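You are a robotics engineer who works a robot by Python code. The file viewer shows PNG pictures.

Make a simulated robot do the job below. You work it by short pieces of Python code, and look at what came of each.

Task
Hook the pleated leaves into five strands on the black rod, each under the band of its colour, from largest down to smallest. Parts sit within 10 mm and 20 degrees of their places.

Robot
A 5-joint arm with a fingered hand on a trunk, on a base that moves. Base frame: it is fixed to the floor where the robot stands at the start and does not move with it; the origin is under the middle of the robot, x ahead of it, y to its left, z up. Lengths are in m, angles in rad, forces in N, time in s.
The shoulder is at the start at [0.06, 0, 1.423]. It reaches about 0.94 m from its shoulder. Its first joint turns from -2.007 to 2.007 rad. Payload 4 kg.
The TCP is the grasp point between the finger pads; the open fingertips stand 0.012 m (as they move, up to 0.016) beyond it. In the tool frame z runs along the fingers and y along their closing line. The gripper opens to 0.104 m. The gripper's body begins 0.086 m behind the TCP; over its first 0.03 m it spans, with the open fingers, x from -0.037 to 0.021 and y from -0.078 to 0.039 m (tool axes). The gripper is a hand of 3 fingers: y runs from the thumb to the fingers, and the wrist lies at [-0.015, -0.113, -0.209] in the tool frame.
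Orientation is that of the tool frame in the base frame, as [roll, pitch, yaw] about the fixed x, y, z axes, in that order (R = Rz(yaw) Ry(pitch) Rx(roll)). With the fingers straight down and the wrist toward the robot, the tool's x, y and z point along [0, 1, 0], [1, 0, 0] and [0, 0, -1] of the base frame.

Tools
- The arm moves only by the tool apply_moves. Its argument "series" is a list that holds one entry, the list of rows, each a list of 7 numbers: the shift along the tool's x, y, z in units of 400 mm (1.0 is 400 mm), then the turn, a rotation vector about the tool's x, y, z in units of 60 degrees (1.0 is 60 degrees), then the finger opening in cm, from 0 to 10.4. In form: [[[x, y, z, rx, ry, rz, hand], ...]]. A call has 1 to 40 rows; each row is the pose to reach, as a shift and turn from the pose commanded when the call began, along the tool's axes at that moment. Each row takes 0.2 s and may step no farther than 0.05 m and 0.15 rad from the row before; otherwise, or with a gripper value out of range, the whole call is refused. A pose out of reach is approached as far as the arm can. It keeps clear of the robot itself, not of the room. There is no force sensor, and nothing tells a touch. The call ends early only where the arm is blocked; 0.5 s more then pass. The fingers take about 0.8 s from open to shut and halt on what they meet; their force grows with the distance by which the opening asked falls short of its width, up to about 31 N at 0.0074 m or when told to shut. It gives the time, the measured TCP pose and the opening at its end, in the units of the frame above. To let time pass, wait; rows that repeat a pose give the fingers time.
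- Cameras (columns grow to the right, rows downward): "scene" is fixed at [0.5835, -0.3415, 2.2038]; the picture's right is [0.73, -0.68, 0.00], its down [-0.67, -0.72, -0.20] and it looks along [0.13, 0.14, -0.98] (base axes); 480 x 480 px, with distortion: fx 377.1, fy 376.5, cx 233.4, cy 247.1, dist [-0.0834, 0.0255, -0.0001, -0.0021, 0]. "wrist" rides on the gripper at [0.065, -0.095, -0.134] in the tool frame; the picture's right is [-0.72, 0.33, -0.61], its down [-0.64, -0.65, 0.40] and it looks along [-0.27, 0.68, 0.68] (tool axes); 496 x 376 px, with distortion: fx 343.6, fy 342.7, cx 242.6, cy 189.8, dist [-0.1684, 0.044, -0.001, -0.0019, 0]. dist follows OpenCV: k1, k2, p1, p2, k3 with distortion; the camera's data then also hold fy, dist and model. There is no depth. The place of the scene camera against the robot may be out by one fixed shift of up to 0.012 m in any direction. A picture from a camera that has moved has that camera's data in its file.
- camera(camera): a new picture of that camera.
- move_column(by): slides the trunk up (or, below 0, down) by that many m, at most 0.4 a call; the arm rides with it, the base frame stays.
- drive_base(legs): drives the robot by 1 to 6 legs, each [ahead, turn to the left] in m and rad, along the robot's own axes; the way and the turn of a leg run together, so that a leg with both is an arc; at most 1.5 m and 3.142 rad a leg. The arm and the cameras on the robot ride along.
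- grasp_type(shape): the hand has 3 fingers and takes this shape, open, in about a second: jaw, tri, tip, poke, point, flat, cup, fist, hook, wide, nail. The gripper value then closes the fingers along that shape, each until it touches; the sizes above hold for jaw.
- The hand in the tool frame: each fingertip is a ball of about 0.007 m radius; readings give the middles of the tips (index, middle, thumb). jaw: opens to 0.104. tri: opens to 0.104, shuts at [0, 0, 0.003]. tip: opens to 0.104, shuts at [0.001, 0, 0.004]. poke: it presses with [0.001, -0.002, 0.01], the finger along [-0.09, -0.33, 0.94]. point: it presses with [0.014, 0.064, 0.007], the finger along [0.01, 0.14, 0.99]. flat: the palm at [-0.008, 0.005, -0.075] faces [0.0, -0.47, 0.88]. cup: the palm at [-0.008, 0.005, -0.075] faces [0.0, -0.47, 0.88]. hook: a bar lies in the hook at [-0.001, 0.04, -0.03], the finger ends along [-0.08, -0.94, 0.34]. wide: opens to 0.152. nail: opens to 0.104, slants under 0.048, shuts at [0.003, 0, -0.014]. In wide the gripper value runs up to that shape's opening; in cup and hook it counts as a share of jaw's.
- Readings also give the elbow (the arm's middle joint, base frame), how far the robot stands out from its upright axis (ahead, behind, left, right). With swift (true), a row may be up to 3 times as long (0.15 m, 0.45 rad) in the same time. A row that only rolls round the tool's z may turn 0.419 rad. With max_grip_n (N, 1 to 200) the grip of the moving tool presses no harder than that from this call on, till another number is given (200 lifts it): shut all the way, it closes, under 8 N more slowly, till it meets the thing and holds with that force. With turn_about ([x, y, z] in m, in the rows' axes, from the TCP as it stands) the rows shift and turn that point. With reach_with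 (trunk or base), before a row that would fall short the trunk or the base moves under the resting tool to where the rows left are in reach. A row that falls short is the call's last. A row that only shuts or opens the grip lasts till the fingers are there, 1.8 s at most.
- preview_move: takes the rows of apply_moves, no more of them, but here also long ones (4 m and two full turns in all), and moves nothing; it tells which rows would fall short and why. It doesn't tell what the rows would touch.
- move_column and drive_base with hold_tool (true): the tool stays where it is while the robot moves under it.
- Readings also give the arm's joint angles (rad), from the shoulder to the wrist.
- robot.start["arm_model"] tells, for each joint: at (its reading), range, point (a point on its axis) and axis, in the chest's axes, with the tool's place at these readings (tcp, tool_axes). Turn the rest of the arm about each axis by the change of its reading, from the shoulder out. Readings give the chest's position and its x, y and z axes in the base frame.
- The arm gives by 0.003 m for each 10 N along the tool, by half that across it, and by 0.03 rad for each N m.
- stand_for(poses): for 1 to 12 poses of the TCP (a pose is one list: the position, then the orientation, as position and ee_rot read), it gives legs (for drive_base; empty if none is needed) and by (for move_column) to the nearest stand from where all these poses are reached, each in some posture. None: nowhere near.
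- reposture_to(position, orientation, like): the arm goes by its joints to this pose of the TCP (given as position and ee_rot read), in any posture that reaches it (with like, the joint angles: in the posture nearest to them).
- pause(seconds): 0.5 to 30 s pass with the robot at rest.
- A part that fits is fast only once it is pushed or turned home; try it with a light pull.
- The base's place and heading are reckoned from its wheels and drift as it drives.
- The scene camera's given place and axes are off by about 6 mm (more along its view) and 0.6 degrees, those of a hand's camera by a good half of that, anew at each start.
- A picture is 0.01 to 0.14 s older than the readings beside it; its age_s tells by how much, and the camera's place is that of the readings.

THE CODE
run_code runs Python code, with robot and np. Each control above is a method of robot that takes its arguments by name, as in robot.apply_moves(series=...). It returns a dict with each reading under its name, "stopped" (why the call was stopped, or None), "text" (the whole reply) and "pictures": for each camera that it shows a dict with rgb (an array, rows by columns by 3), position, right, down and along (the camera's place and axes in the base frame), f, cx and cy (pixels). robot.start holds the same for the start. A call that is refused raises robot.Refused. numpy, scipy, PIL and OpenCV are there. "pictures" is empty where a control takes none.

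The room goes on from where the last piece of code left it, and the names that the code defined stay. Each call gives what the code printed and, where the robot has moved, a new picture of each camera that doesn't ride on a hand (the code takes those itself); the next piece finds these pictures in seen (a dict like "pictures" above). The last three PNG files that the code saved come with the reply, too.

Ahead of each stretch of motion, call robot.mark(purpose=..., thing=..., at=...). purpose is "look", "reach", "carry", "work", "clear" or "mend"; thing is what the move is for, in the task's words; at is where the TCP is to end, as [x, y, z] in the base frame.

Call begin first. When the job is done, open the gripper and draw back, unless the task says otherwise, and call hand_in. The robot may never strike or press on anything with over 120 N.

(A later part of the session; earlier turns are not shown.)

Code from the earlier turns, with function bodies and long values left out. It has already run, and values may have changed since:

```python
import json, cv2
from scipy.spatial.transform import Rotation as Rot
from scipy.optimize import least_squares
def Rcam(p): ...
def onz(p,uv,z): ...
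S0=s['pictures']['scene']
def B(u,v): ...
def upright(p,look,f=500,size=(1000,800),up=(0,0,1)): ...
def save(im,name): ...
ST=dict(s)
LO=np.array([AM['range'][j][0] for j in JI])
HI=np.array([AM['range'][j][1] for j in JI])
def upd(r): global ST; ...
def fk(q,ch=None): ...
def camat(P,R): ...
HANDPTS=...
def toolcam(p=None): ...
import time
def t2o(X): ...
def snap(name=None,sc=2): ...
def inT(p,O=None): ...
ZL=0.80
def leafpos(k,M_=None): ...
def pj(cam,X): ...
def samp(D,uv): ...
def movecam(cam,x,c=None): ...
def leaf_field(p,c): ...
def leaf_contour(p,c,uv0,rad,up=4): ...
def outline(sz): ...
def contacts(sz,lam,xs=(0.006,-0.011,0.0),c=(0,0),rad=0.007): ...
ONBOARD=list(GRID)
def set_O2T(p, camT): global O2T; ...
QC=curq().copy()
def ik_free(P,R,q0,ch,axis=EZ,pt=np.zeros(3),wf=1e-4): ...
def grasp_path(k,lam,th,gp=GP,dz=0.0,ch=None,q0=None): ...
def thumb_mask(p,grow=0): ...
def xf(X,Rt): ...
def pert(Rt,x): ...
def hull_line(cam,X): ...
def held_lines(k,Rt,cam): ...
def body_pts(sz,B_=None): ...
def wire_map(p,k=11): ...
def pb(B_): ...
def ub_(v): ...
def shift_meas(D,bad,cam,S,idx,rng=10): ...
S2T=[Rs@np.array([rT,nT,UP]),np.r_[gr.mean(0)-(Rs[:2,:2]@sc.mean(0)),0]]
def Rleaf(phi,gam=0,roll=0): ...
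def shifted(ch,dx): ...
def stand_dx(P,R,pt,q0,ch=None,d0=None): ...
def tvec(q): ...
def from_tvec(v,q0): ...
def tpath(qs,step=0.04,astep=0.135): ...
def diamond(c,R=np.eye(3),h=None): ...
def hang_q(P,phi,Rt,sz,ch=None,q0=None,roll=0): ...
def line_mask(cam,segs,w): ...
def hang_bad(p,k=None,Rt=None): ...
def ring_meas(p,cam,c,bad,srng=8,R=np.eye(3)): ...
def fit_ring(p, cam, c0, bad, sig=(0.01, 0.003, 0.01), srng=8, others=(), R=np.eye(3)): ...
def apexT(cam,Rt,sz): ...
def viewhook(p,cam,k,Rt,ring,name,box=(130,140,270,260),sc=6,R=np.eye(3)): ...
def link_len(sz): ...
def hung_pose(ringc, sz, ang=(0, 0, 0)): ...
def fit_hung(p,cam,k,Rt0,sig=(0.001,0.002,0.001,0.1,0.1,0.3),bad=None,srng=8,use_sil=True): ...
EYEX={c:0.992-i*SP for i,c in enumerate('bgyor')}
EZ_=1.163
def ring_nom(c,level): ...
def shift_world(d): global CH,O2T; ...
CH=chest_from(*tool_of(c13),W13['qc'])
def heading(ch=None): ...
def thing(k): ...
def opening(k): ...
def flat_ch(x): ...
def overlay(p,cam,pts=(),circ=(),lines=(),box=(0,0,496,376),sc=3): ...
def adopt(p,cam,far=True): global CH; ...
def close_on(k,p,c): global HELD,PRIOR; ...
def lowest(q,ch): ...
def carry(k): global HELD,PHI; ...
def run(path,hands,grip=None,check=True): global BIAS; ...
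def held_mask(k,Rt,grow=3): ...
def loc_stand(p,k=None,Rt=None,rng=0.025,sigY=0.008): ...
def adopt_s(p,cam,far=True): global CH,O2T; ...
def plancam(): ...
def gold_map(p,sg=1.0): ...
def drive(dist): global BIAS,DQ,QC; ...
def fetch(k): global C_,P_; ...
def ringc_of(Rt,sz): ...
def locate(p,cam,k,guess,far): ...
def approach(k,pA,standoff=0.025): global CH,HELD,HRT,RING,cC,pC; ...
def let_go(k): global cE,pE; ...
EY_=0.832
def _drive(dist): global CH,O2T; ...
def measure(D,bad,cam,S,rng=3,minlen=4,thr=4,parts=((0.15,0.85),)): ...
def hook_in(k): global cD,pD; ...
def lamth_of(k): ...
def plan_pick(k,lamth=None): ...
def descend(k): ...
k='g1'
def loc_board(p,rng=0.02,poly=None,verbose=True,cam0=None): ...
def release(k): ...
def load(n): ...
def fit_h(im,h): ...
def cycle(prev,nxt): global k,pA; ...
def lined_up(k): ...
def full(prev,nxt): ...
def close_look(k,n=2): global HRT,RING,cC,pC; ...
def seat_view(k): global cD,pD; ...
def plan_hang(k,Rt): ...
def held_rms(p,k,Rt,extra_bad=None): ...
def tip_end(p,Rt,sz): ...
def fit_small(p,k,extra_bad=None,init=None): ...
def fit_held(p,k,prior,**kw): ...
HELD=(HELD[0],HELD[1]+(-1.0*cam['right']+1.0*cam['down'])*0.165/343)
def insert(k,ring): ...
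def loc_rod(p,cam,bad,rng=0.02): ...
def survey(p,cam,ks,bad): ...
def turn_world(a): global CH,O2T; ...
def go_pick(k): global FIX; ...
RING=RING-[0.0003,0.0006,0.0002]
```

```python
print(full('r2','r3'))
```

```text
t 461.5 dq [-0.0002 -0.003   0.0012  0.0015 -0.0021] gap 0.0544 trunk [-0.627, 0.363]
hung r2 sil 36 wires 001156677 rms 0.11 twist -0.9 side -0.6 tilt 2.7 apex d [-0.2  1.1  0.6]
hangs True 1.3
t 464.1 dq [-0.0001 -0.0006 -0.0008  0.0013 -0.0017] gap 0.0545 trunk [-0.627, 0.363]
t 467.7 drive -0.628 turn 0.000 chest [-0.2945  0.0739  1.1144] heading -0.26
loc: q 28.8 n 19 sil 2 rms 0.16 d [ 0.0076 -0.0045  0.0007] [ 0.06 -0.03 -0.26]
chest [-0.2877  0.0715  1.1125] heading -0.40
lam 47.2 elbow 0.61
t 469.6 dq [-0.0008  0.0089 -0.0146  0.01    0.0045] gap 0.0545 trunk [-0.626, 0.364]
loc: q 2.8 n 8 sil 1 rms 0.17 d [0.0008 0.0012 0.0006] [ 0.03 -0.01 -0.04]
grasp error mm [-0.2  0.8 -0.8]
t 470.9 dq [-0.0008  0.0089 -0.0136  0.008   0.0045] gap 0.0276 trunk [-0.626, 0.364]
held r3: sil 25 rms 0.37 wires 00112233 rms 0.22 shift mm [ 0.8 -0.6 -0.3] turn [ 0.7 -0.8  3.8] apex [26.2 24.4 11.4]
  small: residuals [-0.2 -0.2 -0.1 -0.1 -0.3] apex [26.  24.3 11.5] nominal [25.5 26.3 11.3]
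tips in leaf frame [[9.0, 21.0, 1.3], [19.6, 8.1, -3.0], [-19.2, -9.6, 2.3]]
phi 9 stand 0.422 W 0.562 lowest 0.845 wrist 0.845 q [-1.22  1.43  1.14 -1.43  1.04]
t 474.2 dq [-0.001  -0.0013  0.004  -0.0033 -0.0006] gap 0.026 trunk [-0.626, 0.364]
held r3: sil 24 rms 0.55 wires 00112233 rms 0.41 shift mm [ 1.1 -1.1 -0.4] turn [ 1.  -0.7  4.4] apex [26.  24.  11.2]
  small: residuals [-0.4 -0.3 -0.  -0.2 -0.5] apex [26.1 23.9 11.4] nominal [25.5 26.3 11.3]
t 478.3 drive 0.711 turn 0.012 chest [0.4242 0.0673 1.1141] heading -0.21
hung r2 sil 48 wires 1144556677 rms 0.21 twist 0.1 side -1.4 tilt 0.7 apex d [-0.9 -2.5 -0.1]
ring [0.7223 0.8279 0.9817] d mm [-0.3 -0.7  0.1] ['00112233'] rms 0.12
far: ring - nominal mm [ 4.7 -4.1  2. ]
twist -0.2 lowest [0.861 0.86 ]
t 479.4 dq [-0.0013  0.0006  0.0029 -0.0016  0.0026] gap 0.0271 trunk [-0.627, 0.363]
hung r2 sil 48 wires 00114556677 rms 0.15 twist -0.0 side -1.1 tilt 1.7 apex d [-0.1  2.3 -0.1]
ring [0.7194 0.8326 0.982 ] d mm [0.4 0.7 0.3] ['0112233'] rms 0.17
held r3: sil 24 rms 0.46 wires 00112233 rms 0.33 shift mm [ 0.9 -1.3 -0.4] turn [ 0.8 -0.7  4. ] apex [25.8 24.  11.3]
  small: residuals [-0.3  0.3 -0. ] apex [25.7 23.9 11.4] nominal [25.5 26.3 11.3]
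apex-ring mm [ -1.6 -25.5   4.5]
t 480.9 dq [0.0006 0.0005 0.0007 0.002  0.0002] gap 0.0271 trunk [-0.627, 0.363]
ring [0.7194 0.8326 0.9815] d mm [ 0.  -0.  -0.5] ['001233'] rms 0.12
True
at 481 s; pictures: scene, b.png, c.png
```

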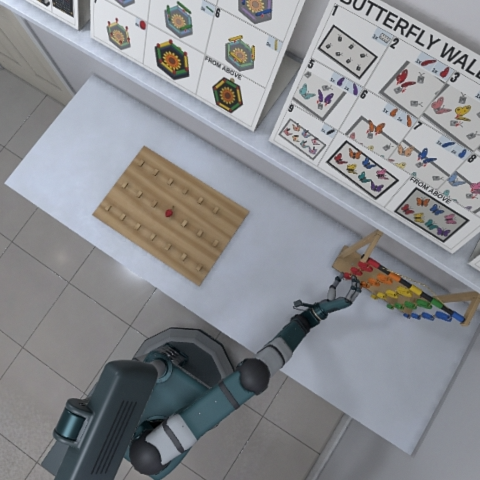

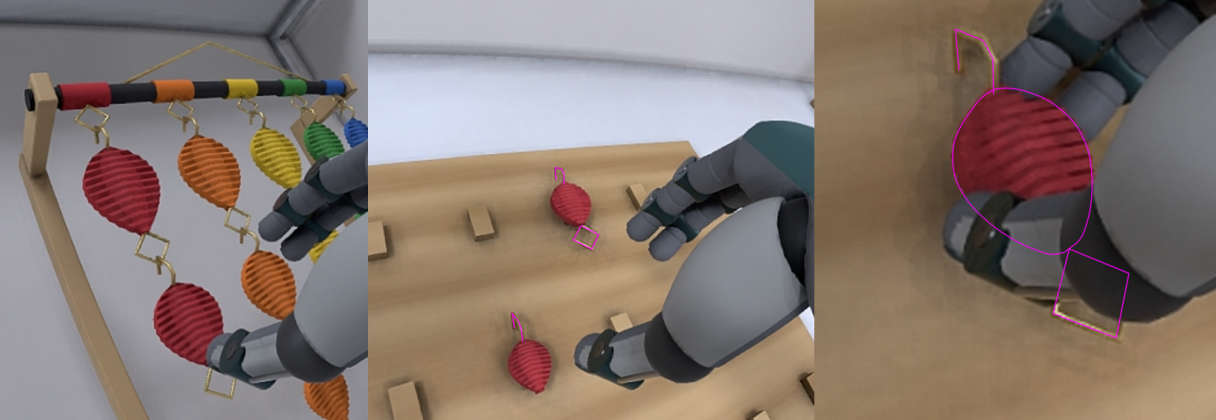

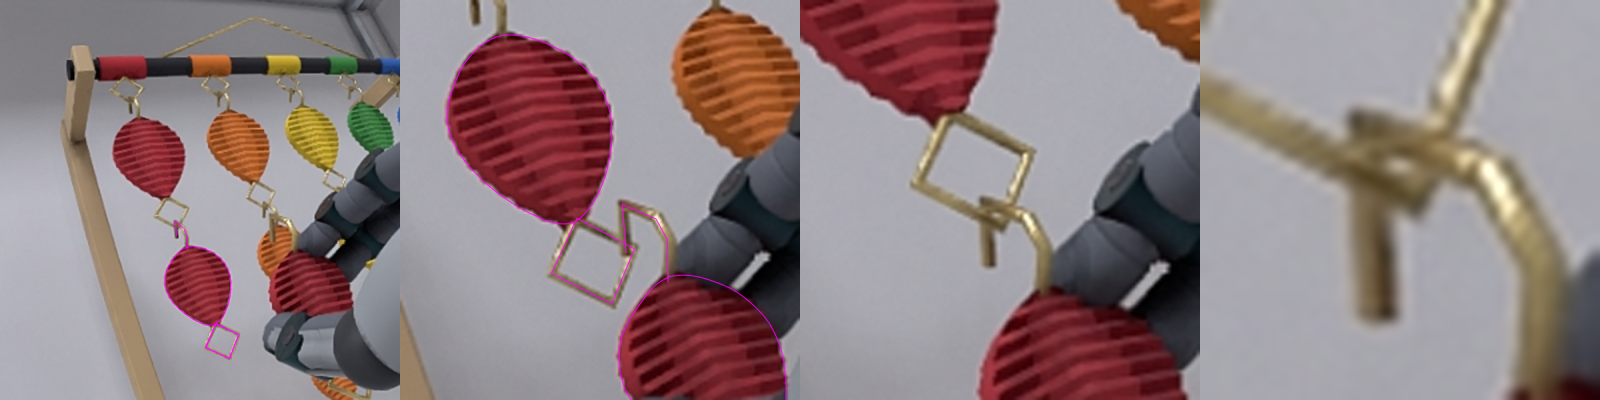

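```python
_loc_board=loc_board
def loc_board(p,rng=0.02,**kw):
    cam=inT(p);kk=ONBOARD[0]
    if rng>0.01:
        uv=pj(cam,leafpos(kk));C=leaf_contour(p,kk[0],uv,60);uvm=pj(cam,body_pts(int(kk[1]))+leafpos(kk))
        d=onz(cam,[(C.max(0)+C.min(0))/2],ZL)[0]-onz(cam,[(uvm.max(0)+uvm.min(0))/2],ZL)[0];print('colour shift',d)
        cam=movecam(cam,np.r_[-d,0,0,0])
    return _loc_board(p,0.004,cam0=cam)
if let_go('r3'):
    k='r4';p=go_pick(k);c=dict(p,**p['camT'])
    save(overlay(p,c,lines=held_lines(k,(np.eye(3),leafpos(k)),c),box=(60,100,340,330),sc=3),'a.png')
```

```text
t 483.2 dq [ 0.0003 -0.0067  0.0091  0.0017  0.0023] gap 0.0471 trunk [-0.627, 0.363]
hung r3 sil 37 wires 001156677 rms 0.17 twist 0.4 side -1.8 tilt 1.9 apex d [-2.8  2.1 -0.5]
hangs True 3.6
t 486.1 dq [ 0.0003 -0.0012  0.001   0.0038  0.0005] gap 0.0486 trunk [-0.627, 0.363]
t 490.7 drive -0.911 turn -0.009 chest [-0.5051  0.0755  1.1124] heading -0.87
colour shift [-0.0064  0.0007  0.    ]
loc: q 2.3 n 8 sil 1 rms 0.08 d [0.0056 0.0002 0.0002] [ 0.03 -0.01 -0.36]
chest [-0.5002  0.0785  1.1127] heading -1.22
at 491 s; pictures: scene, e.png, a.png
```

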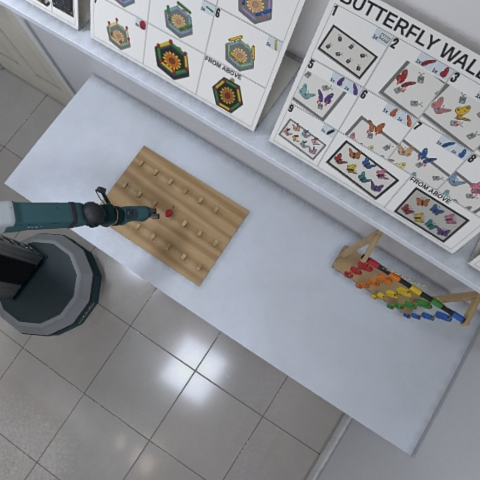

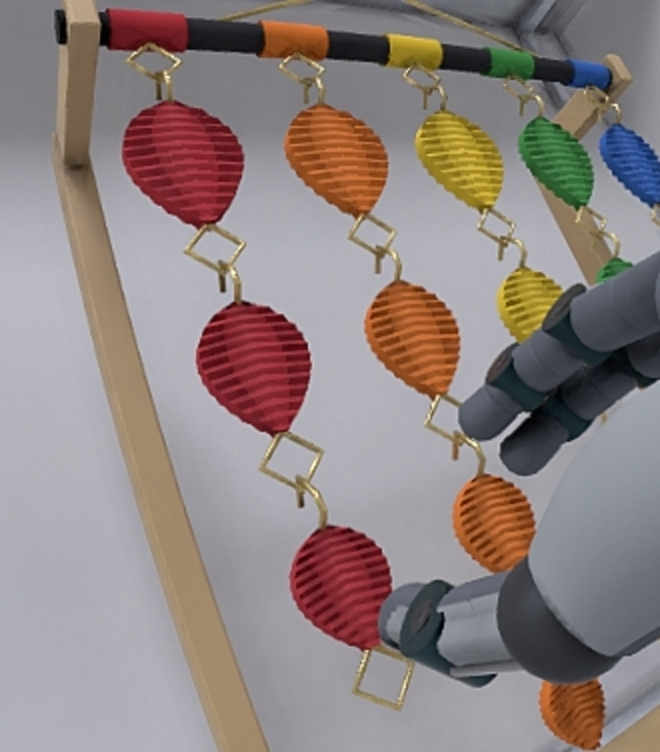

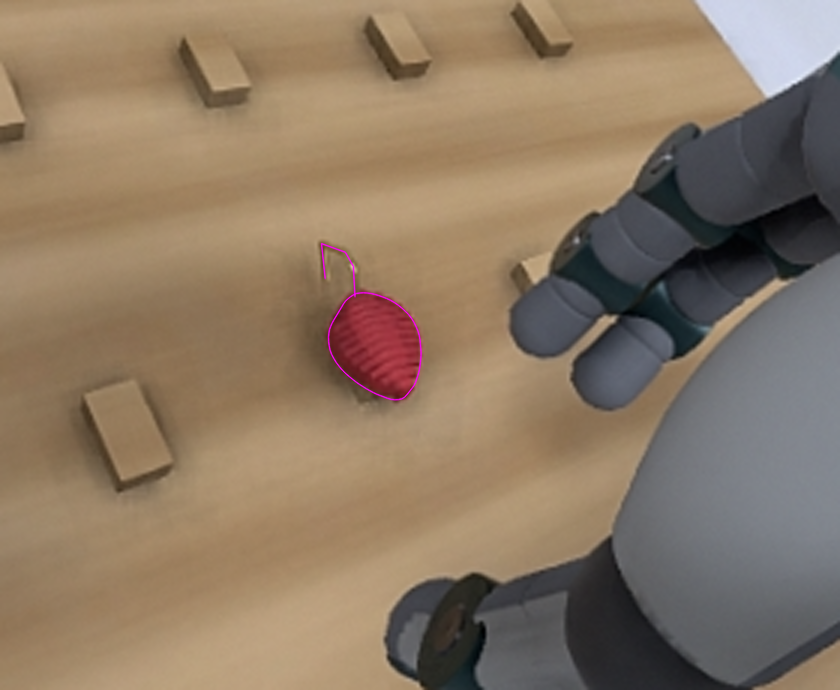

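```python
X=onz(c,[(131.4,121.5),(192.4,113.0),(240.0,107.0),(102,243)],0.7945);print(X,np.degrees(np.arctan2(X[2,1]-X[0,1],X[2,0]-X[0,0])))
P_,C_,err=descend(k)
if abs(err[2])<0.002 and np.linalg.norm(err[:2])<0.0035:
    p2,good=close_on(k,P_,C_);print(good)
    save(overlay(p2,toolcam(),lines=held_lines(k,HELD,toolcam()),box=(140,170,320,340),sc=4),'a.png')
print(np.degrees(heading()))
```

```text
[[ 0.0439  0.8014  0.7945]
 [ 0.116   0.8019  0.7945]
 [ 0.1866  0.8024  0.7945]
 [-0.0281  0.6928  0.7945]] 0.3900185059324998
lam 55.5 elbow 0.82
t 492.4 dq [ 0.0025 -0.002   0.0035  0.0001  0.0022] gap 0.0486 trunk [-0.627, 0.363]
loc: q 3.0 n 8 sil 1 rms 0.21 d [0.0007 0.0008 0.0007] [0.04 0.02 0.21]
grasp error mm [ 1.6 -0.1  0.2]
t 493.7 dq [ 0.0005 -0.002   0.0025  0.0001  0.0022] gap 0.0195 trunk [-0.627, 0.363]
held r4: sil 25 rms 0.72 wires 00112233 rms 0.25 shift mm [ 1.9  0.3 -0.2] turn [ 0.4 -1.   4.7] apex [28.3 17.8 11.1]
  small: residuals [-0.1  0.1 -0.2  0.2 -2.5] apex [28.  17.7 11.1] nominal [27.6 18.6 11. ]
tips in leaf frame [[10.1, 17.1, 1.8], [17.0, 0.6, -0.3], [-17.5, -7.1, 2.9]]
True
-1.138644160404785
at 494 s; pictures: scene, a.png
```

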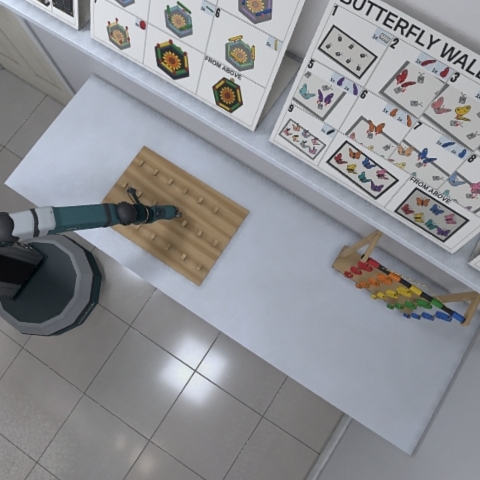

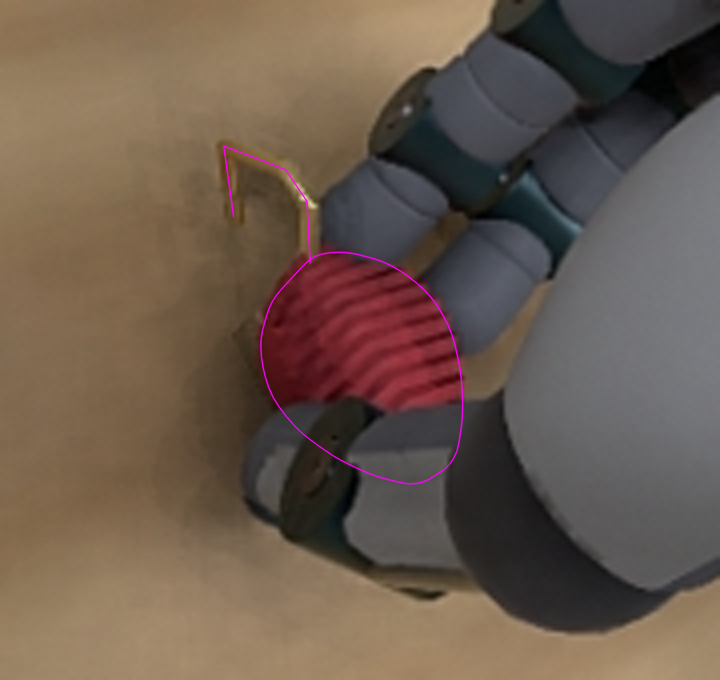

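```python
pA=carry(k);print(approach(k,pA),lined_up(k))
```

```text
phi 21 stand 0.352 W 0.563 lowest 0.813 wrist 0.838 q [-1.13  1.45  1.13 -1.13  1.07]
t 496.9 dq [ 0.0009  0.0015 -0.0033 -0.0008 -0.0008] gap 0.0192 trunk [-0.627, 0.363]
held r4: sil 25 rms 0.67 wires 00112233 rms 0.25 shift mm [ 1.8  0.  -0.2] turn [ 0.3 -0.3  2.5] apex [27.4 18.8 10.9]
  small: residuals [-0.5 -0.3 -0.1 -0.3 -0.7] apex [27.2 18.6 11. ] nominal [27.6 18.6 11. ]
t 501.6 drive 0.849 turn 0.023 chest [0.3462 0.0639 1.1136] heading -0.01
hung r3 sil 48 wires 001144556677 rms 0.26 twist 0.7 side -2.0 tilt 1.0 apex d [-3.2 -7.6 -0.5]
ring [0.7186 0.8223 0.9046] d mm [-0.4 -0.8  0.4] ['00112233'] rms 0.12
far: ring - nominal mm [ 1.  -9.7  3. ]
twist -1.5 lowest [0.826 0.85 ]
t 502.7 dq [-0.0006 -0.0027  0.0059  0.0022 -0.0022] gap 0.0207 trunk [-0.627, 0.363]
hung r3 sil 48 wires 001144556677 rms 0.27 twist 0.8 side -2.3 tilt 0.6 apex d [-1.4  1.7  0. ]
ring [0.7194 0.8334 0.905 ] d mm [0.3 0.5 0.2] ['00112233'] rms 0.16
held r4: sil 24 rms 0.77 wires 00112233 rms 0.24 shift mm [ 1.7 -0.4 -0.3] turn [ 0.1 -0.3  1.5] apex [26.7 19.  11. ]
  small: residuals [-0.5 -0.4 -0.2 -0.2 -0.8] apex [26.2 18.8 11.1] nominal [27.6 18.6 11. ]
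apex-ring mm [ -1.2 -26.4   3.9]
True True
at 503 s; pictures: scene, a.png
```

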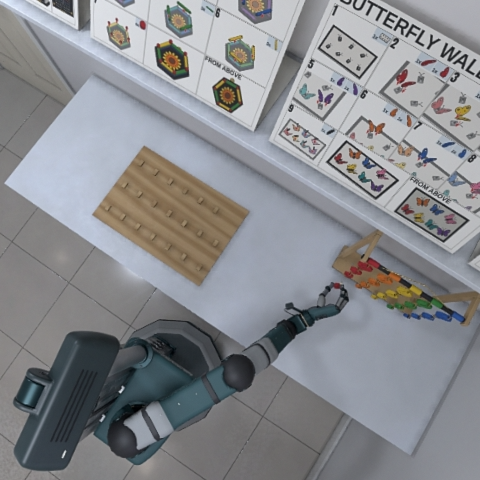

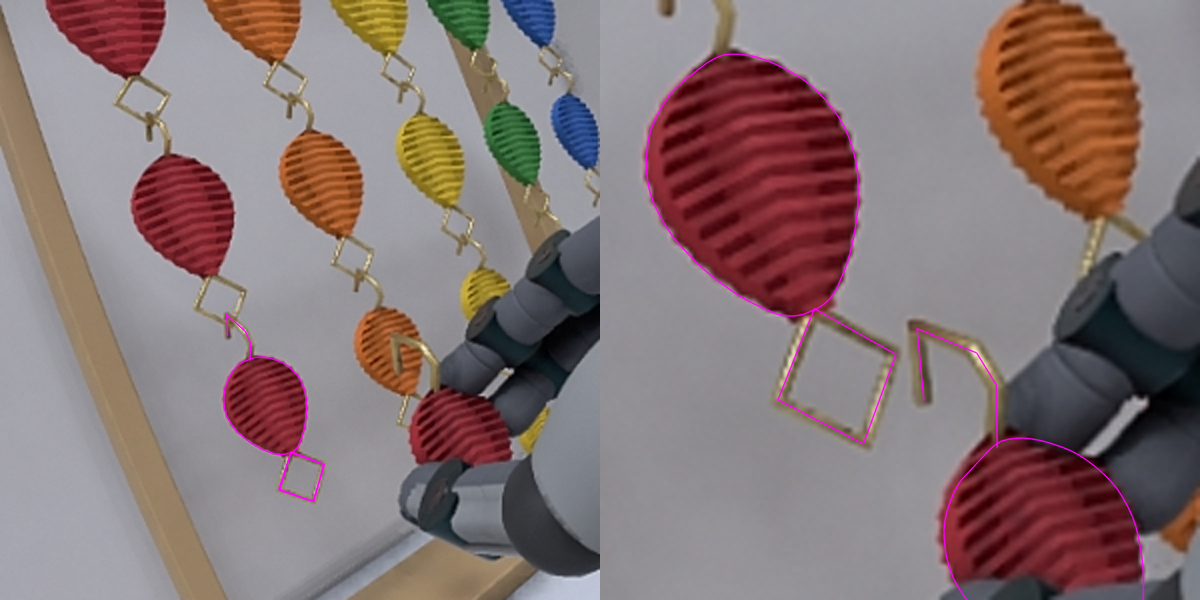

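```python
hook_in(k)
```

```text
t 504.2 dq [ 0.001   0.0023 -0.0013  0.0025  0.0008] gap 0.0217 trunk [-0.627, 0.363]
ring [0.7182 0.8337 0.9042] d mm [-1.3  0.3 -0.7] ['0012233'] rms 0.13
at 504 s; pictures: scene, a.png
```

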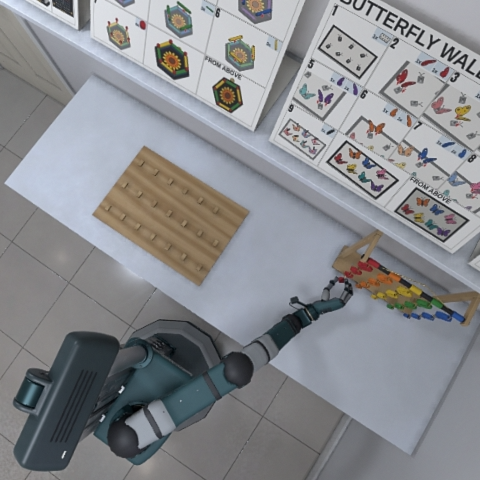

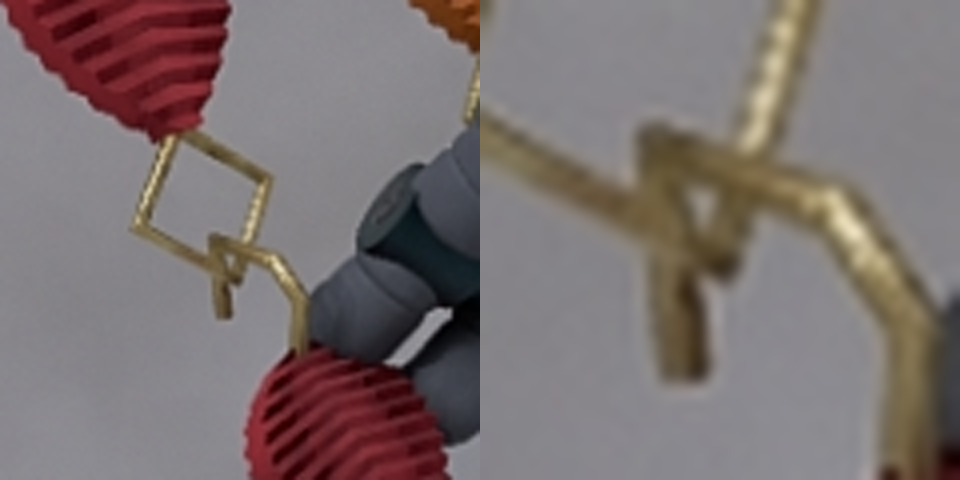

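```python
print(let_go('r4'))
ALL=[c_+str(i) for c_ in 'roygb' for i in (1,2,3,4)]
PT=np.array([hung_pose(ring_nom(kk[0],int(kk[1])-1),int(kk[1]))[1] for kk in ALL]+[ring_nom(c_,0) for c_ in 'roygb'])
occ=np.zeros((376,496),np.uint8);cv2.fillPoly(occ,[np.array([[496,140],[440,125],[365,103],[335,110],[280,135],[240,165],[235,195],[258,215],[258,270],[235,290],[160,320],[158,376],[496,376]],np.int32)],1)
occ[:2]=1;occ[-2:]=1;occ[:,:2]=1;occ[:,-2:]=1;dist=cv2.distanceTransform(1-occ,cv2.DIST_L2,5)
rs=np.random.RandomState(0);best=[];P0_,R0_,_=fk(QC,CH)
def score(q):
    P,R,pts=fk(q,CH);H=P+HANDPTS@R.T
    if H[:,2].min()<0.88 or H[:,1].max()>0.70 or pts[3][2]<0.9 or pts[3][1]<0.33: return -1e3
    c=camat(P,R);uv=pj(c,PT);d=(PT-c['position'])@c['along']
    if d.min()<0.1: return -1e3
    m=samp(dist,uv)-0.022/d*343
    return np.minimum(m,0).sum()*0.2-30*np.linalg.norm(P-P0_)-4*Rot.from_matrix(R@R0_.T).magnitude()-20*d.mean()
cur=QC.copy();bs=-1e9
for i in range(6000):
    q=np.clip((cur if i>1500 else QC)+rs.randn(5)*(0.5 if i<=1500 else 0.06),LO+0.05,HI-0.05);s_=score(q)
    if s_>bs: bs,cur=s_,q
qv=cur;P,R,pts=fk(qv,CH);c=camat(P,R);print(bs,qv,P,c['position'],pts[3]);print(pj(c,PT).round().astype(int).tolist())
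```

```text
t 511.1 dq [ 0.0003 -0.0062  0.0052  0.0005 -0.0011] gap 0.0393 trunk [-0.627, 0.363]
hung r4 sil 48 wires 0011 rms 0.22 twist 0.4 side -1.1 tilt -2.0 apex d [-7.8  0.5 -0.8]
hangs True 7.9
True
-14.806336762281695 [-0.9518  1.0221  2.0296 -1.6393  0.7786] [0.7319 0.5938 0.9326] [0.5978 0.4802 0.9551] [0.6247 0.382  0.9095]
[[27, 80], [28, 170], [34, 255], [43, 330], [88, 92], [92, 171], [98, 246], [105, 313], [138, 102], [143, 173], [149, 239], [155, 298], [178, 110], [184, 174], [189, 233], [195, 286], [211, 117], [217, 175], [222, 228], [227, 276], [27, 30], [87, 46], [136, 61], [175, 73], [208, 83]]
at 511 s; pictures: scene, e.png
```

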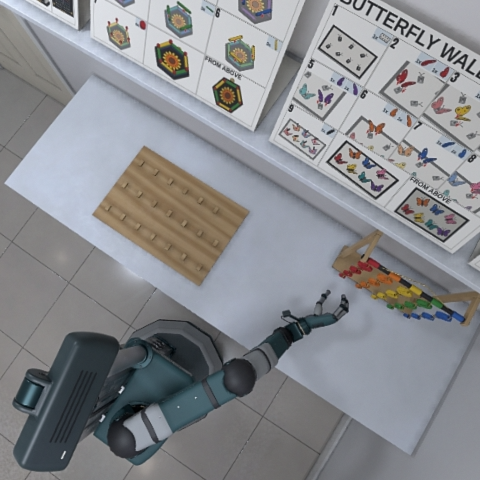

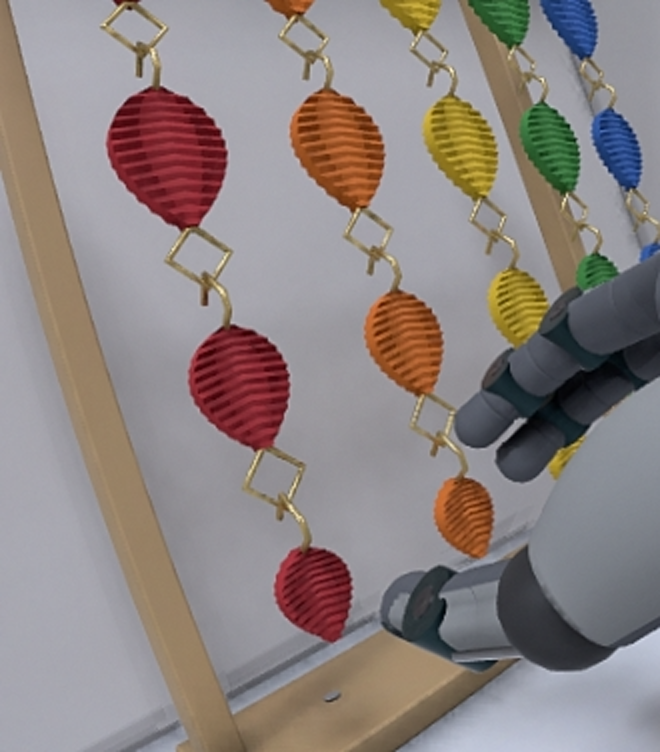

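```python
path=tpath([QC,qv],step=0.035);print([np.round(lowest(q,CH),3).tolist() for q in path])
robot.mark(purpose='clear',thing='five strands of leaves',at=t2o(fk(qv,CH)[0]).tolist())
run(path,10.4)
upd(robot.pause(seconds=2))
pF=snap('a.png',3);time.sleep(0.3);pF2=snap()
cF0=plancam();print((inT(pF)['position']-cF0['position'])*1000)
cF=loc_rod(pF,inT(pF),hang_bad(pF))
import io,contextlib
def quiet_survey(p,cam):
    with contextlib.redirect_stdout(io.StringIO()): out,L_=survey(p,cam,ALL,hang_bad(p))
    return out,L_
out,L_=quiet_survey(pF,cF);out2,_=quiet_survey(pF2,cF)
for kk in ALL:
    if kk not in out: print(kk,'not seen');continue
    R_=out[kk];N_=hung_pose(ring_nom(kk[0],int(kk[1])-1),int(kk[1]));v=N_[1]-cF['position'];v[2]=0;v/=np.linalg.norm(v);d=R_[1]-N_[1];e=np.degrees(Rot.from_matrix(R_[0]).as_euler('ZYX'))
    print(kk,'offset mm',(d*1000).round(1),'across %.1f'%(1000*(d[0]*v[1]-d[1]*v[0])),'twist %.1f side %.1f tilt %.1f'%(e[0],e[1],90-e[2]),'moving %.1f'%(1000*np.linalg.norm(out2[kk][1]-R_[1])))
```

```text
[[0.838, 0.862], [0.849, 0.874], [0.86, 0.886], [0.871, 0.898], [0.882, 0.91]]
t 512.6 dq [ 0.0028 -0.0031  0.0004  0.0053  0.0034] gap 0.1017 trunk [-0.627, 0.363]
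[ 0.9757 -0.6564  1.4915]
rod: [3 6 6 6 6] rms 0.21 d [ 2.4 -1.7 -1.8] [-0.03 -0.01 -0.34]
r1 offset mm [-0.   0.2  0.1] across -0.1 twist -0.9 side -0.1 tilt -0.5 moving 0.1
r2 offset mm [-0.4  0.8  0.2] across -0.6 twist -0.0 side 0.7 tilt 0.1 moving 0.1
r3 offset mm [-0.4  0.8  0.6] across -0.7 twist -1.7 side -0.6 tilt -1.3 moving 0.2
r4 offset mm [0.4 3.2 1.1] across -0.6 twist -1.6 side -0.3 tilt -0.4 moving 0.3
o1 offset mm [1.2 1.3 0.6] across 0.5 twist 1.1 side -0.8 tilt -0.3 moving 0.1
o2 offset mm [2.5 2.9 0.6] across 0.9 twist 2.9 side -0.1 tilt -0.3 moving 0.0
o3 offset mm [ 3.   3.5 -0. ] across 1.0 twist 2.7 side -0.2 tilt 0.5 moving 0.1
o4 offset mm [ 4.7  6.5 -0.4] across 1.1 twist 6.9 side -3.6 tilt -2.5 moving 0.4
y1 offset mm [3.1 3.2 0.8] across 0.6 twist 3.7 side -0.0 tilt 1.0 moving 0.8
y2 offset mm [3.5 3.1 0.2] across 1.1 twist 7.3 side 0.1 tilt -0.0 moving 0.3
y3 offset mm [ 4.3  4.3 -0.5] across 1.0 twist 7.0 side -0.0 tilt 0.7 moving 0.5
y4 offset mm [ 5.5  5.8 -1.1] across 1.1 twist 10.7 side -4.5 tilt -2.9 moving 0.0
g1 offset mm [ 0.4 -0.3 -0.6] across 0.5 twist -0.6 side -1.7 tilt -1.3 moving 0.2
g2 offset mm [-0.7 -1.  -0.8] across 0.2 twist 0.5 side 0.8 tilt 0.0 moving 0.4
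g3 offset mm [-1.7 -1.8 -0.1] across -0.0 twist 1.5 side 0.6 tilt 0.9 moving 0.5
g4 offset mm [-2.2 -0.5  0.4] across -1.3 twist 2.0 side 1.3 tilt 0.3 moving 0.1
b1 offset mm [ 0.2  0.8 -0.4] across -0.5 twist 0.3 side -0.1 tilt -1.0 moving 0.2
b2 offset mm [-1.8  1.3 -0.8] across -2.2 twist 1.1 side 1.0 tilt -0.7 moving 0.5
b3 offset mm [-2.6  2.9 -0.6] across -3.9 twist 2.0 side 1.1 tilt -0.5 moving 0.3
b4 offset mm [-3.7  3.9  0.2] across -5.4 twist -0.2 side 0.1 tilt -0.0 moving 0.2
at 515 s; pictures: scene, a.png
```

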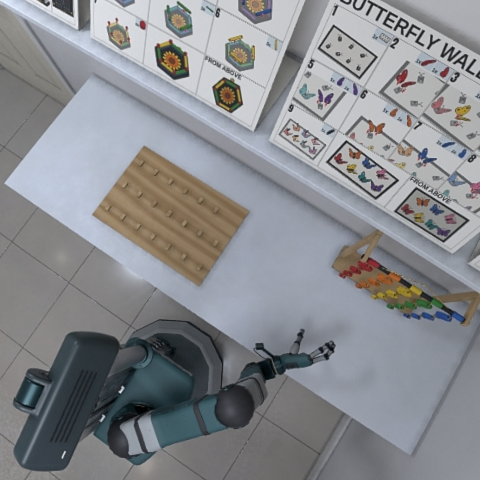

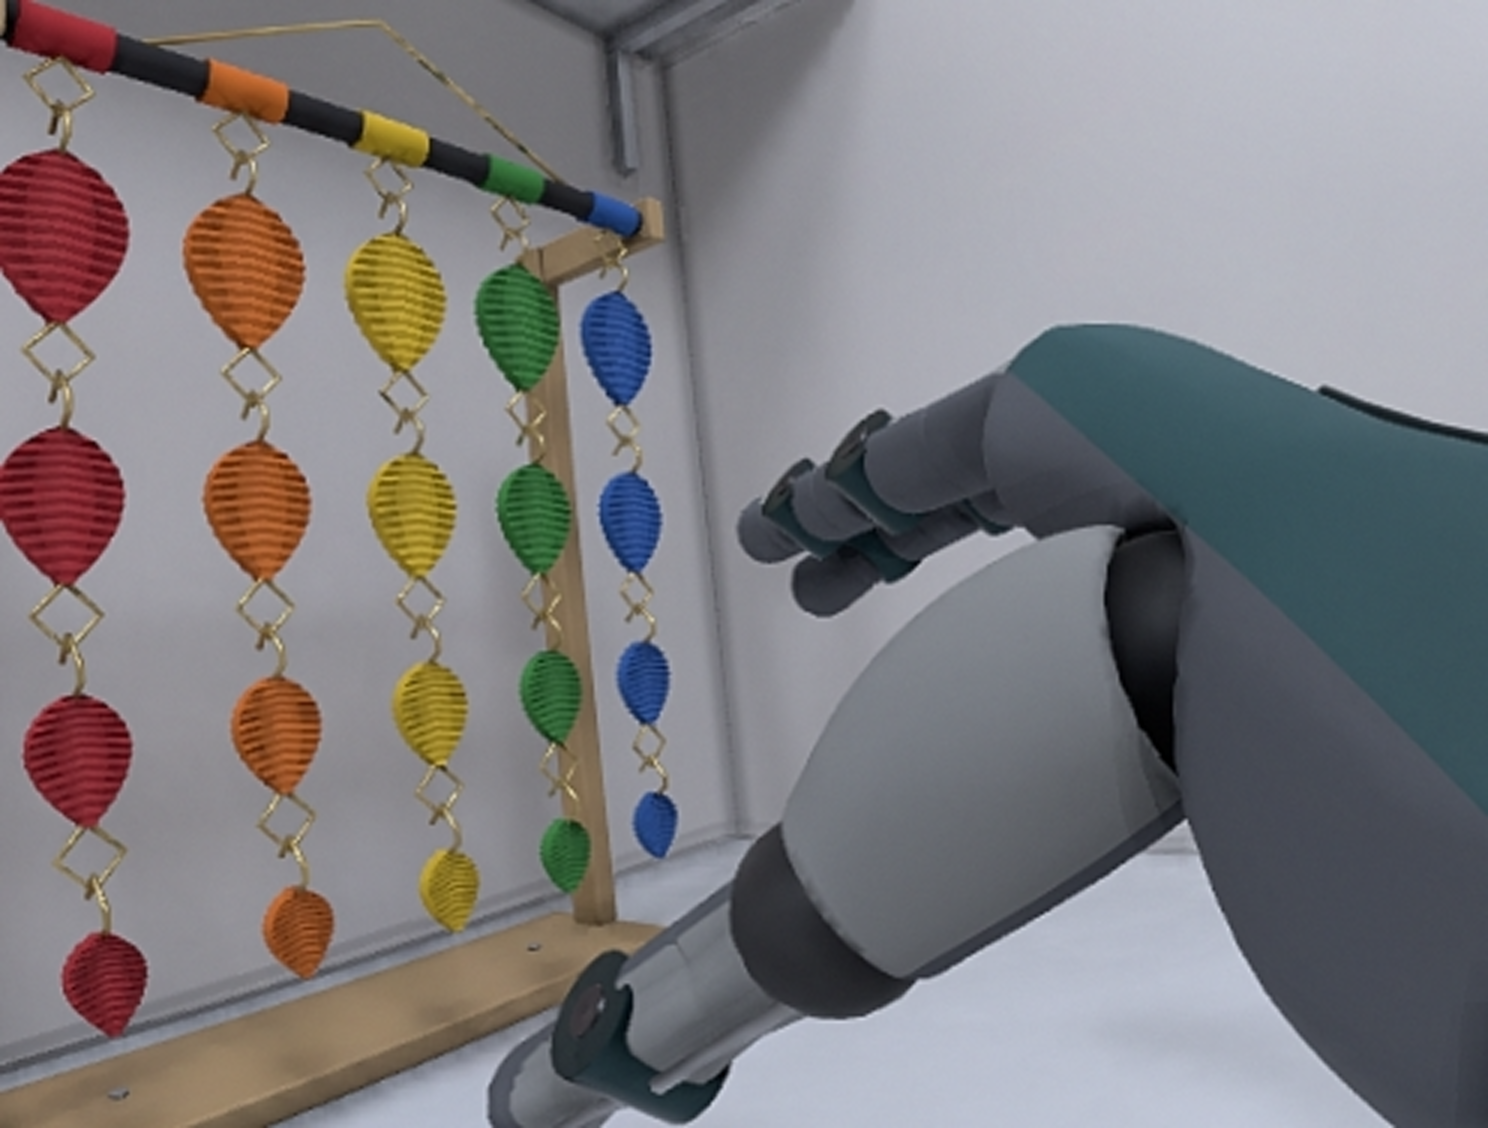

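```python
ims=[]
for i in range(12):
    ps=robot.camera(camera='scene')['pictures']['scene'];im_=ps['rgb'].astype(np.float32);ims.append(im_/im_[280:340,280:330].mean()*170)
avg=np.clip(np.mean(ims,0),0,255)
SC=inT({k_:v for k_,v in ps.items()},S2T);SC['rgb']=avg.astype(np.uint8)
x0,y0,x1,y1=330,245,475,335;U=8
lab=cv2.cvtColor((avg/255).astype(np.float32),cv2.COLOR_RGB2Lab)[y0:y1,x0:x1]
big=cv2.resize(SC['rgb'][y0:y1,x0:x1],None,fx=U,fy=U,interpolation=cv2.INTER_CUBIC)
def band_pts(c_):
    t=np.linspace(0,2*np.pi,24);r=0.0093
    return np.concatenate([np.c_[np.full(24,EYEX[c_]+s_*0.017),EY_+r*np.cos(t),EZ_+0.020+r*np.sin(t)] for s_ in (-1,1)])
bo=np.array([B(320,290),B(449,373),B(577,454),B(702,533),B(828,612)])
bp_=np.array([band_pts(c_).mean(0) for c_ in 'roygb'])
o=least_squares(lambda x:np.r_[(pj(movecam(SC,x),bp_)-bo).ravel()/0.2,x[:3]/0.005,x[3:]/0.01],np.zeros(6),x_scale=1e-3);SC2=movecam(SC,o.x);print(o.x,(pj(SC2,bp_)-bo).round(2).tolist())
o_=big.copy()
for kk in ALL:
    N_=hung_pose(ring_nom(kk[0],int(kk[1])-1),int(kk[1]));uv=pj(SC2,hull_line(SC2,xf(body_pts(int(kk[1])),N_)))
    cv2.polylines(o_,[(((uv-[x0,y0]+.5)*U-.5)*8).round().astype(np.int32)],True,(255,255,255),1,cv2.LINE_AA,3)
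for c_ in 'roygb':
    uv=pj(SC2,hull_line(SC2,band_pts(c_)));cv2.polylines(o_,[(((uv-[x0,y0]+.5)*U-.5)*8).round().astype(np.int32)],True,(255,255,255),1,cv2.LINE_AA,3)
save(o_,'a.png');save(big,'b.png')
```

```text
[-0.0009  0.0015 -0.0014  0.004   0.0003 -0.001 ] [[0.25, 0.31], [-0.11, -0.19], [-0.29, -0.3], [0.02, -0.05], [0.13, 0.23]]
at 515 s; pictures: a.png, b.png
```

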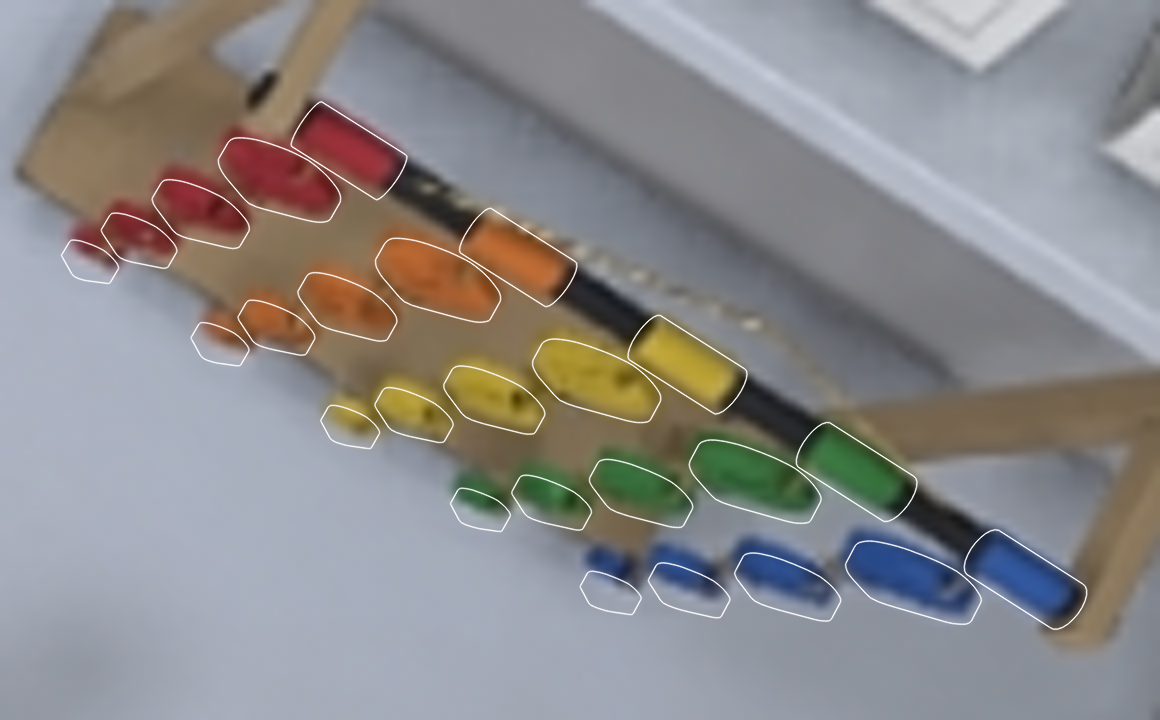

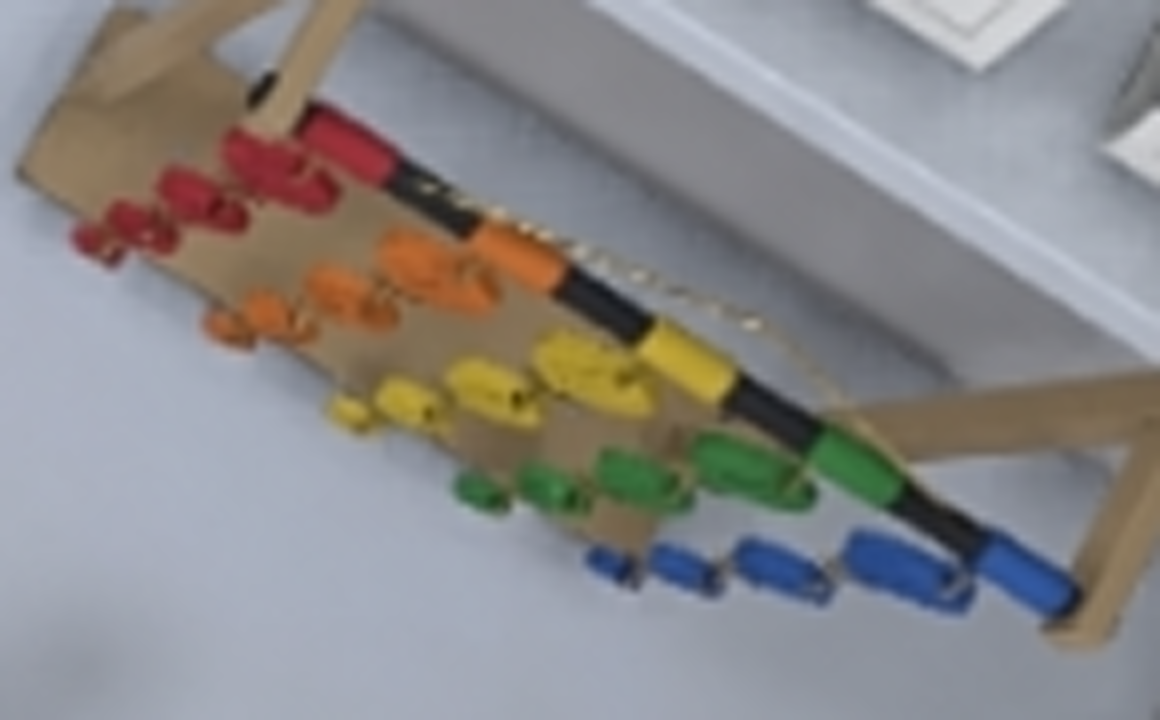

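```python
labS=cv2.cvtColor((avg/255).astype(np.float32),cv2.COLOR_RGB2Lab)
def colour_prob(c_):
    a,b=labS[...,1],labS[...,2]
    v={'r':(a-8)/32,'o':(a-8)/20,'y':(b-22)/26,'g':(-a-0)/26,'b':(-b-10)/26}[c_]
    return np.clip(v,0,1)
def render(cam,items,sh=None):
    m=np.zeros(((y1-y0)*U,(x1-x0)*U),np.float32)
    for i,X in enumerate(items):
        uv=pj(cam,X)+(0 if sh is None else sh[i]);h=cv2.convexHull((((uv-[x0,y0]+.5)*U-.5)*16).round().astype(np.int32));cv2.fillConvexPoly(m,h,1.0,cv2.LINE_8,4)
    return cv2.resize(cv2.GaussianBlur(m,(0,0),0.9*U),(x1-x0,y1-y0),interpolation=cv2.INTER_AREA)
NP={kk:hung_pose(ring_nom(kk[0],int(kk[1])-1),int(kk[1])) for kk in ALL}
SOBS={}
for c_ in 'roygb':
    items=[band_pts(c_)]+[xf(body_pts(i),NP[c_+str(i)]) for i in (1,2,3,4)]
    ob=colour_prob(c_)[y0:y1,x0:x1];win=cv2.dilate((render(SC2,items)>0.3).astype(np.uint8),np.ones((9,9),np.uint8))>0
    sh=np.array([[0,-0.4],[0,-1.2],[0.3,-1.5],[0.5,-1.8],[0.5,-2.2]])
    def cost(sh):
        r=render(SC2,items,sh)[win];A_=np.c_[r,np.ones(len(r))];co=np.linalg.lstsq(A_,ob[win],rcond=None)[0];return ((A_@co-ob[win])**2).sum()
    bc=cost(sh)
    for st in (0.5,0.5,0.25,0.25,0.12,0.06):
        for i in range(5):
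            for d in ((st,0),(-st,0),(0,st),(0,-st)):
                s2=sh.copy();s2[i]+=d;c2=cost(s2)
                if c2<bc: bc,sh=c2,s2
    print(c_,sh.round(2).tolist())
    SOBS[c_+'0']=pj(SC2,band_pts(c_).mean(0))+sh[0]
    for i in (1,2,3,4): SOBS[c_+str(i)]=pj(SC2,NP[c_+str(i)][1])+sh[i]
WOBS={kk:pj(cF,out[kk][1]) for kk in ALL}
eyes=np.array([ring_nom(c_,0) for c_ in 'roygb']);EOBS=pj(cF,eyes);gF=inT(pF)
def joint(plumb):
    def un(x): return x[:6],x[6:12],x[12],x[13],x[14:].reshape(20,2)
    def f(x):
        xs,xw,dz,bz,d=un(x);cs,cw=movecam(SC,xs),movecam(cF,xw)
        X=np.array([NP[kk][1]+[d[i,0],d[i,1],dz*int(kk[1])] for i,kk in enumerate(ALL)])
        return np.concatenate([((pj(cs,X)-np.array([SOBS[kk] for kk in ALL]))/0.25).ravel(),((pj(cs,bp_+[0,0,bz])-np.array([SOBS[c_+'0'] for c_ in 'roygb']))/0.25).ravel(),
          ((pj(cw,X)-np.array([WOBS[kk] for kk in ALL]))/0.4).ravel(),((pj(cw,eyes)-EOBS)/0.3).ravel(),xs[:3]/[0.006,0.006,0.01],xs[3:]/0.01,
          Rot.from_matrix(Rcam(cw)@Rcam(gF).T).as_rotvec()/[0.003,0.003,0.02],[dz/0.0007,bz/0.002],(d/np.array([plumb*int(kk[1]) for kk in ALL])[:,None]).ravel()])
    o=least_squares(f,np.zeros(54),x_scale=1e-3);xs,xw,dz,bz,d=un(o.x)
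    print('plumb prior',plumb,'rms',np.sqrt(np.mean(o.fun**2)).round(2),'scene',xs,'dz',round(dz,4))
    for j,c_ in enumerate('roygb'): print(' ',c_,(d[4*j:4*j+4]*1000).round(1).tolist())
joint(0.01);joint(0.0015)
```

```text
r [[-0.13, -0.27], [-0.13, -1.01], [0.11, -1.62], [0.5, -1.68], [1.31, -2.95]]
o [[-0.5, 0.1], [-0.19, -0.83], [0.3, -1.06], [-0.06, -1.36], [2.12, -2.33]]
y [[-0.62, -0.02], [-0.31, -0.76], [0.12, -1.12], [0.25, -1.55], [1.31, -1.95]]
g [[-0.19, -0.4], [-0.63, -0.95], [0.05, -1.31], [0.13, -1.61], [0.0, -2.2]]
b [[-0.25, -0.46], [-0.94, -1.32], [-0.76, -2.12], [-0.81, -2.8], [-0.68, -3.39]]
plumb prior 0.01 rms 0.48 scene [-0.0069  0.0133  0.0038 -0.0078 -0.0058 -0.0027] dz 0.0
  r [[0.2, 1.2], [0.2, 2.6], [0.7, 3.4], [2.1, 8.0]]
  o [[0.7, 0.8], [1.7, 1.6], [1.2, 0.8], [5.3, 7.6]]
  y [[1.0, 0.8], [1.8, 1.3], [1.9, 1.8], [4.2, 4.7]]
  g [[0.4, 0.5], [1.5, 1.9], [1.4, 2.2], [0.3, 3.1]]
  b [[-0.6, 1.0], [-1.4, 2.6], [-2.8, 3.7], [-3.3, 5.4]]
plumb prior 0.0015 rms 0.55 scene [-0.0062  0.0163  0.0054 -0.0113 -0.0052 -0.0019] dz 0.0
  r [[0.0, 0.7], [-0.1, 1.6], [0.3, 2.1], [1.8, 6.5]]
  o [[0.5, 0.3], [1.3, 0.6], [0.8, -0.4], [4.8, 6.1]]
  y [[0.7, 0.3], [1.4, 0.5], [1.5, 0.6], [3.7, 3.2]]
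  g [[0.1, 0.1], [1.1, 1.1], [0.9, 1.0], [-0.2, 1.7]]
  b [[-0.8, 0.5], [-1.7, 1.7], [-3.2, 2.6], [-3.7, 4.1]]
at 515 s; pictures: none, as the robot has not moved
```

```python
tiles=[]
for lv in range(4):
    row=[]
    for c_ in 'roygb':
        X=ring_nom(c_,lv)+[0,0,-0.008]+(out[c_+str(lv+1)][1]-NP[c_+str(lv+1)][1]);q=upright(dict(cF,rgb=((pF['rgb'].astype(np.float32)+pF2['rgb'])/2).astype(np.uint8)),X-cF['position'],f=4200*np.linalg.norm(X-cF['position']),size=(200,220));row.append(q['rgb'])
    tiles.append(np.hstack(row))
save(np.vstack(tiles),'a.png')
a=S0['rgb'].astype(np.float32);b=avg*a[150:200,270:320].mean()/avg[150:200,270:320].mean()
save(cv2.resize(np.clip(np.abs(a-b)*4,0,255).astype(np.uint8),None,fx=2,fy=2),'b.png')
print(ST['finger_gap'],ST['position'])
```

```text
0.1017 [0.6174, -0.6863, 0.9326]
at 515 s; pictures: a.png, b.png
```

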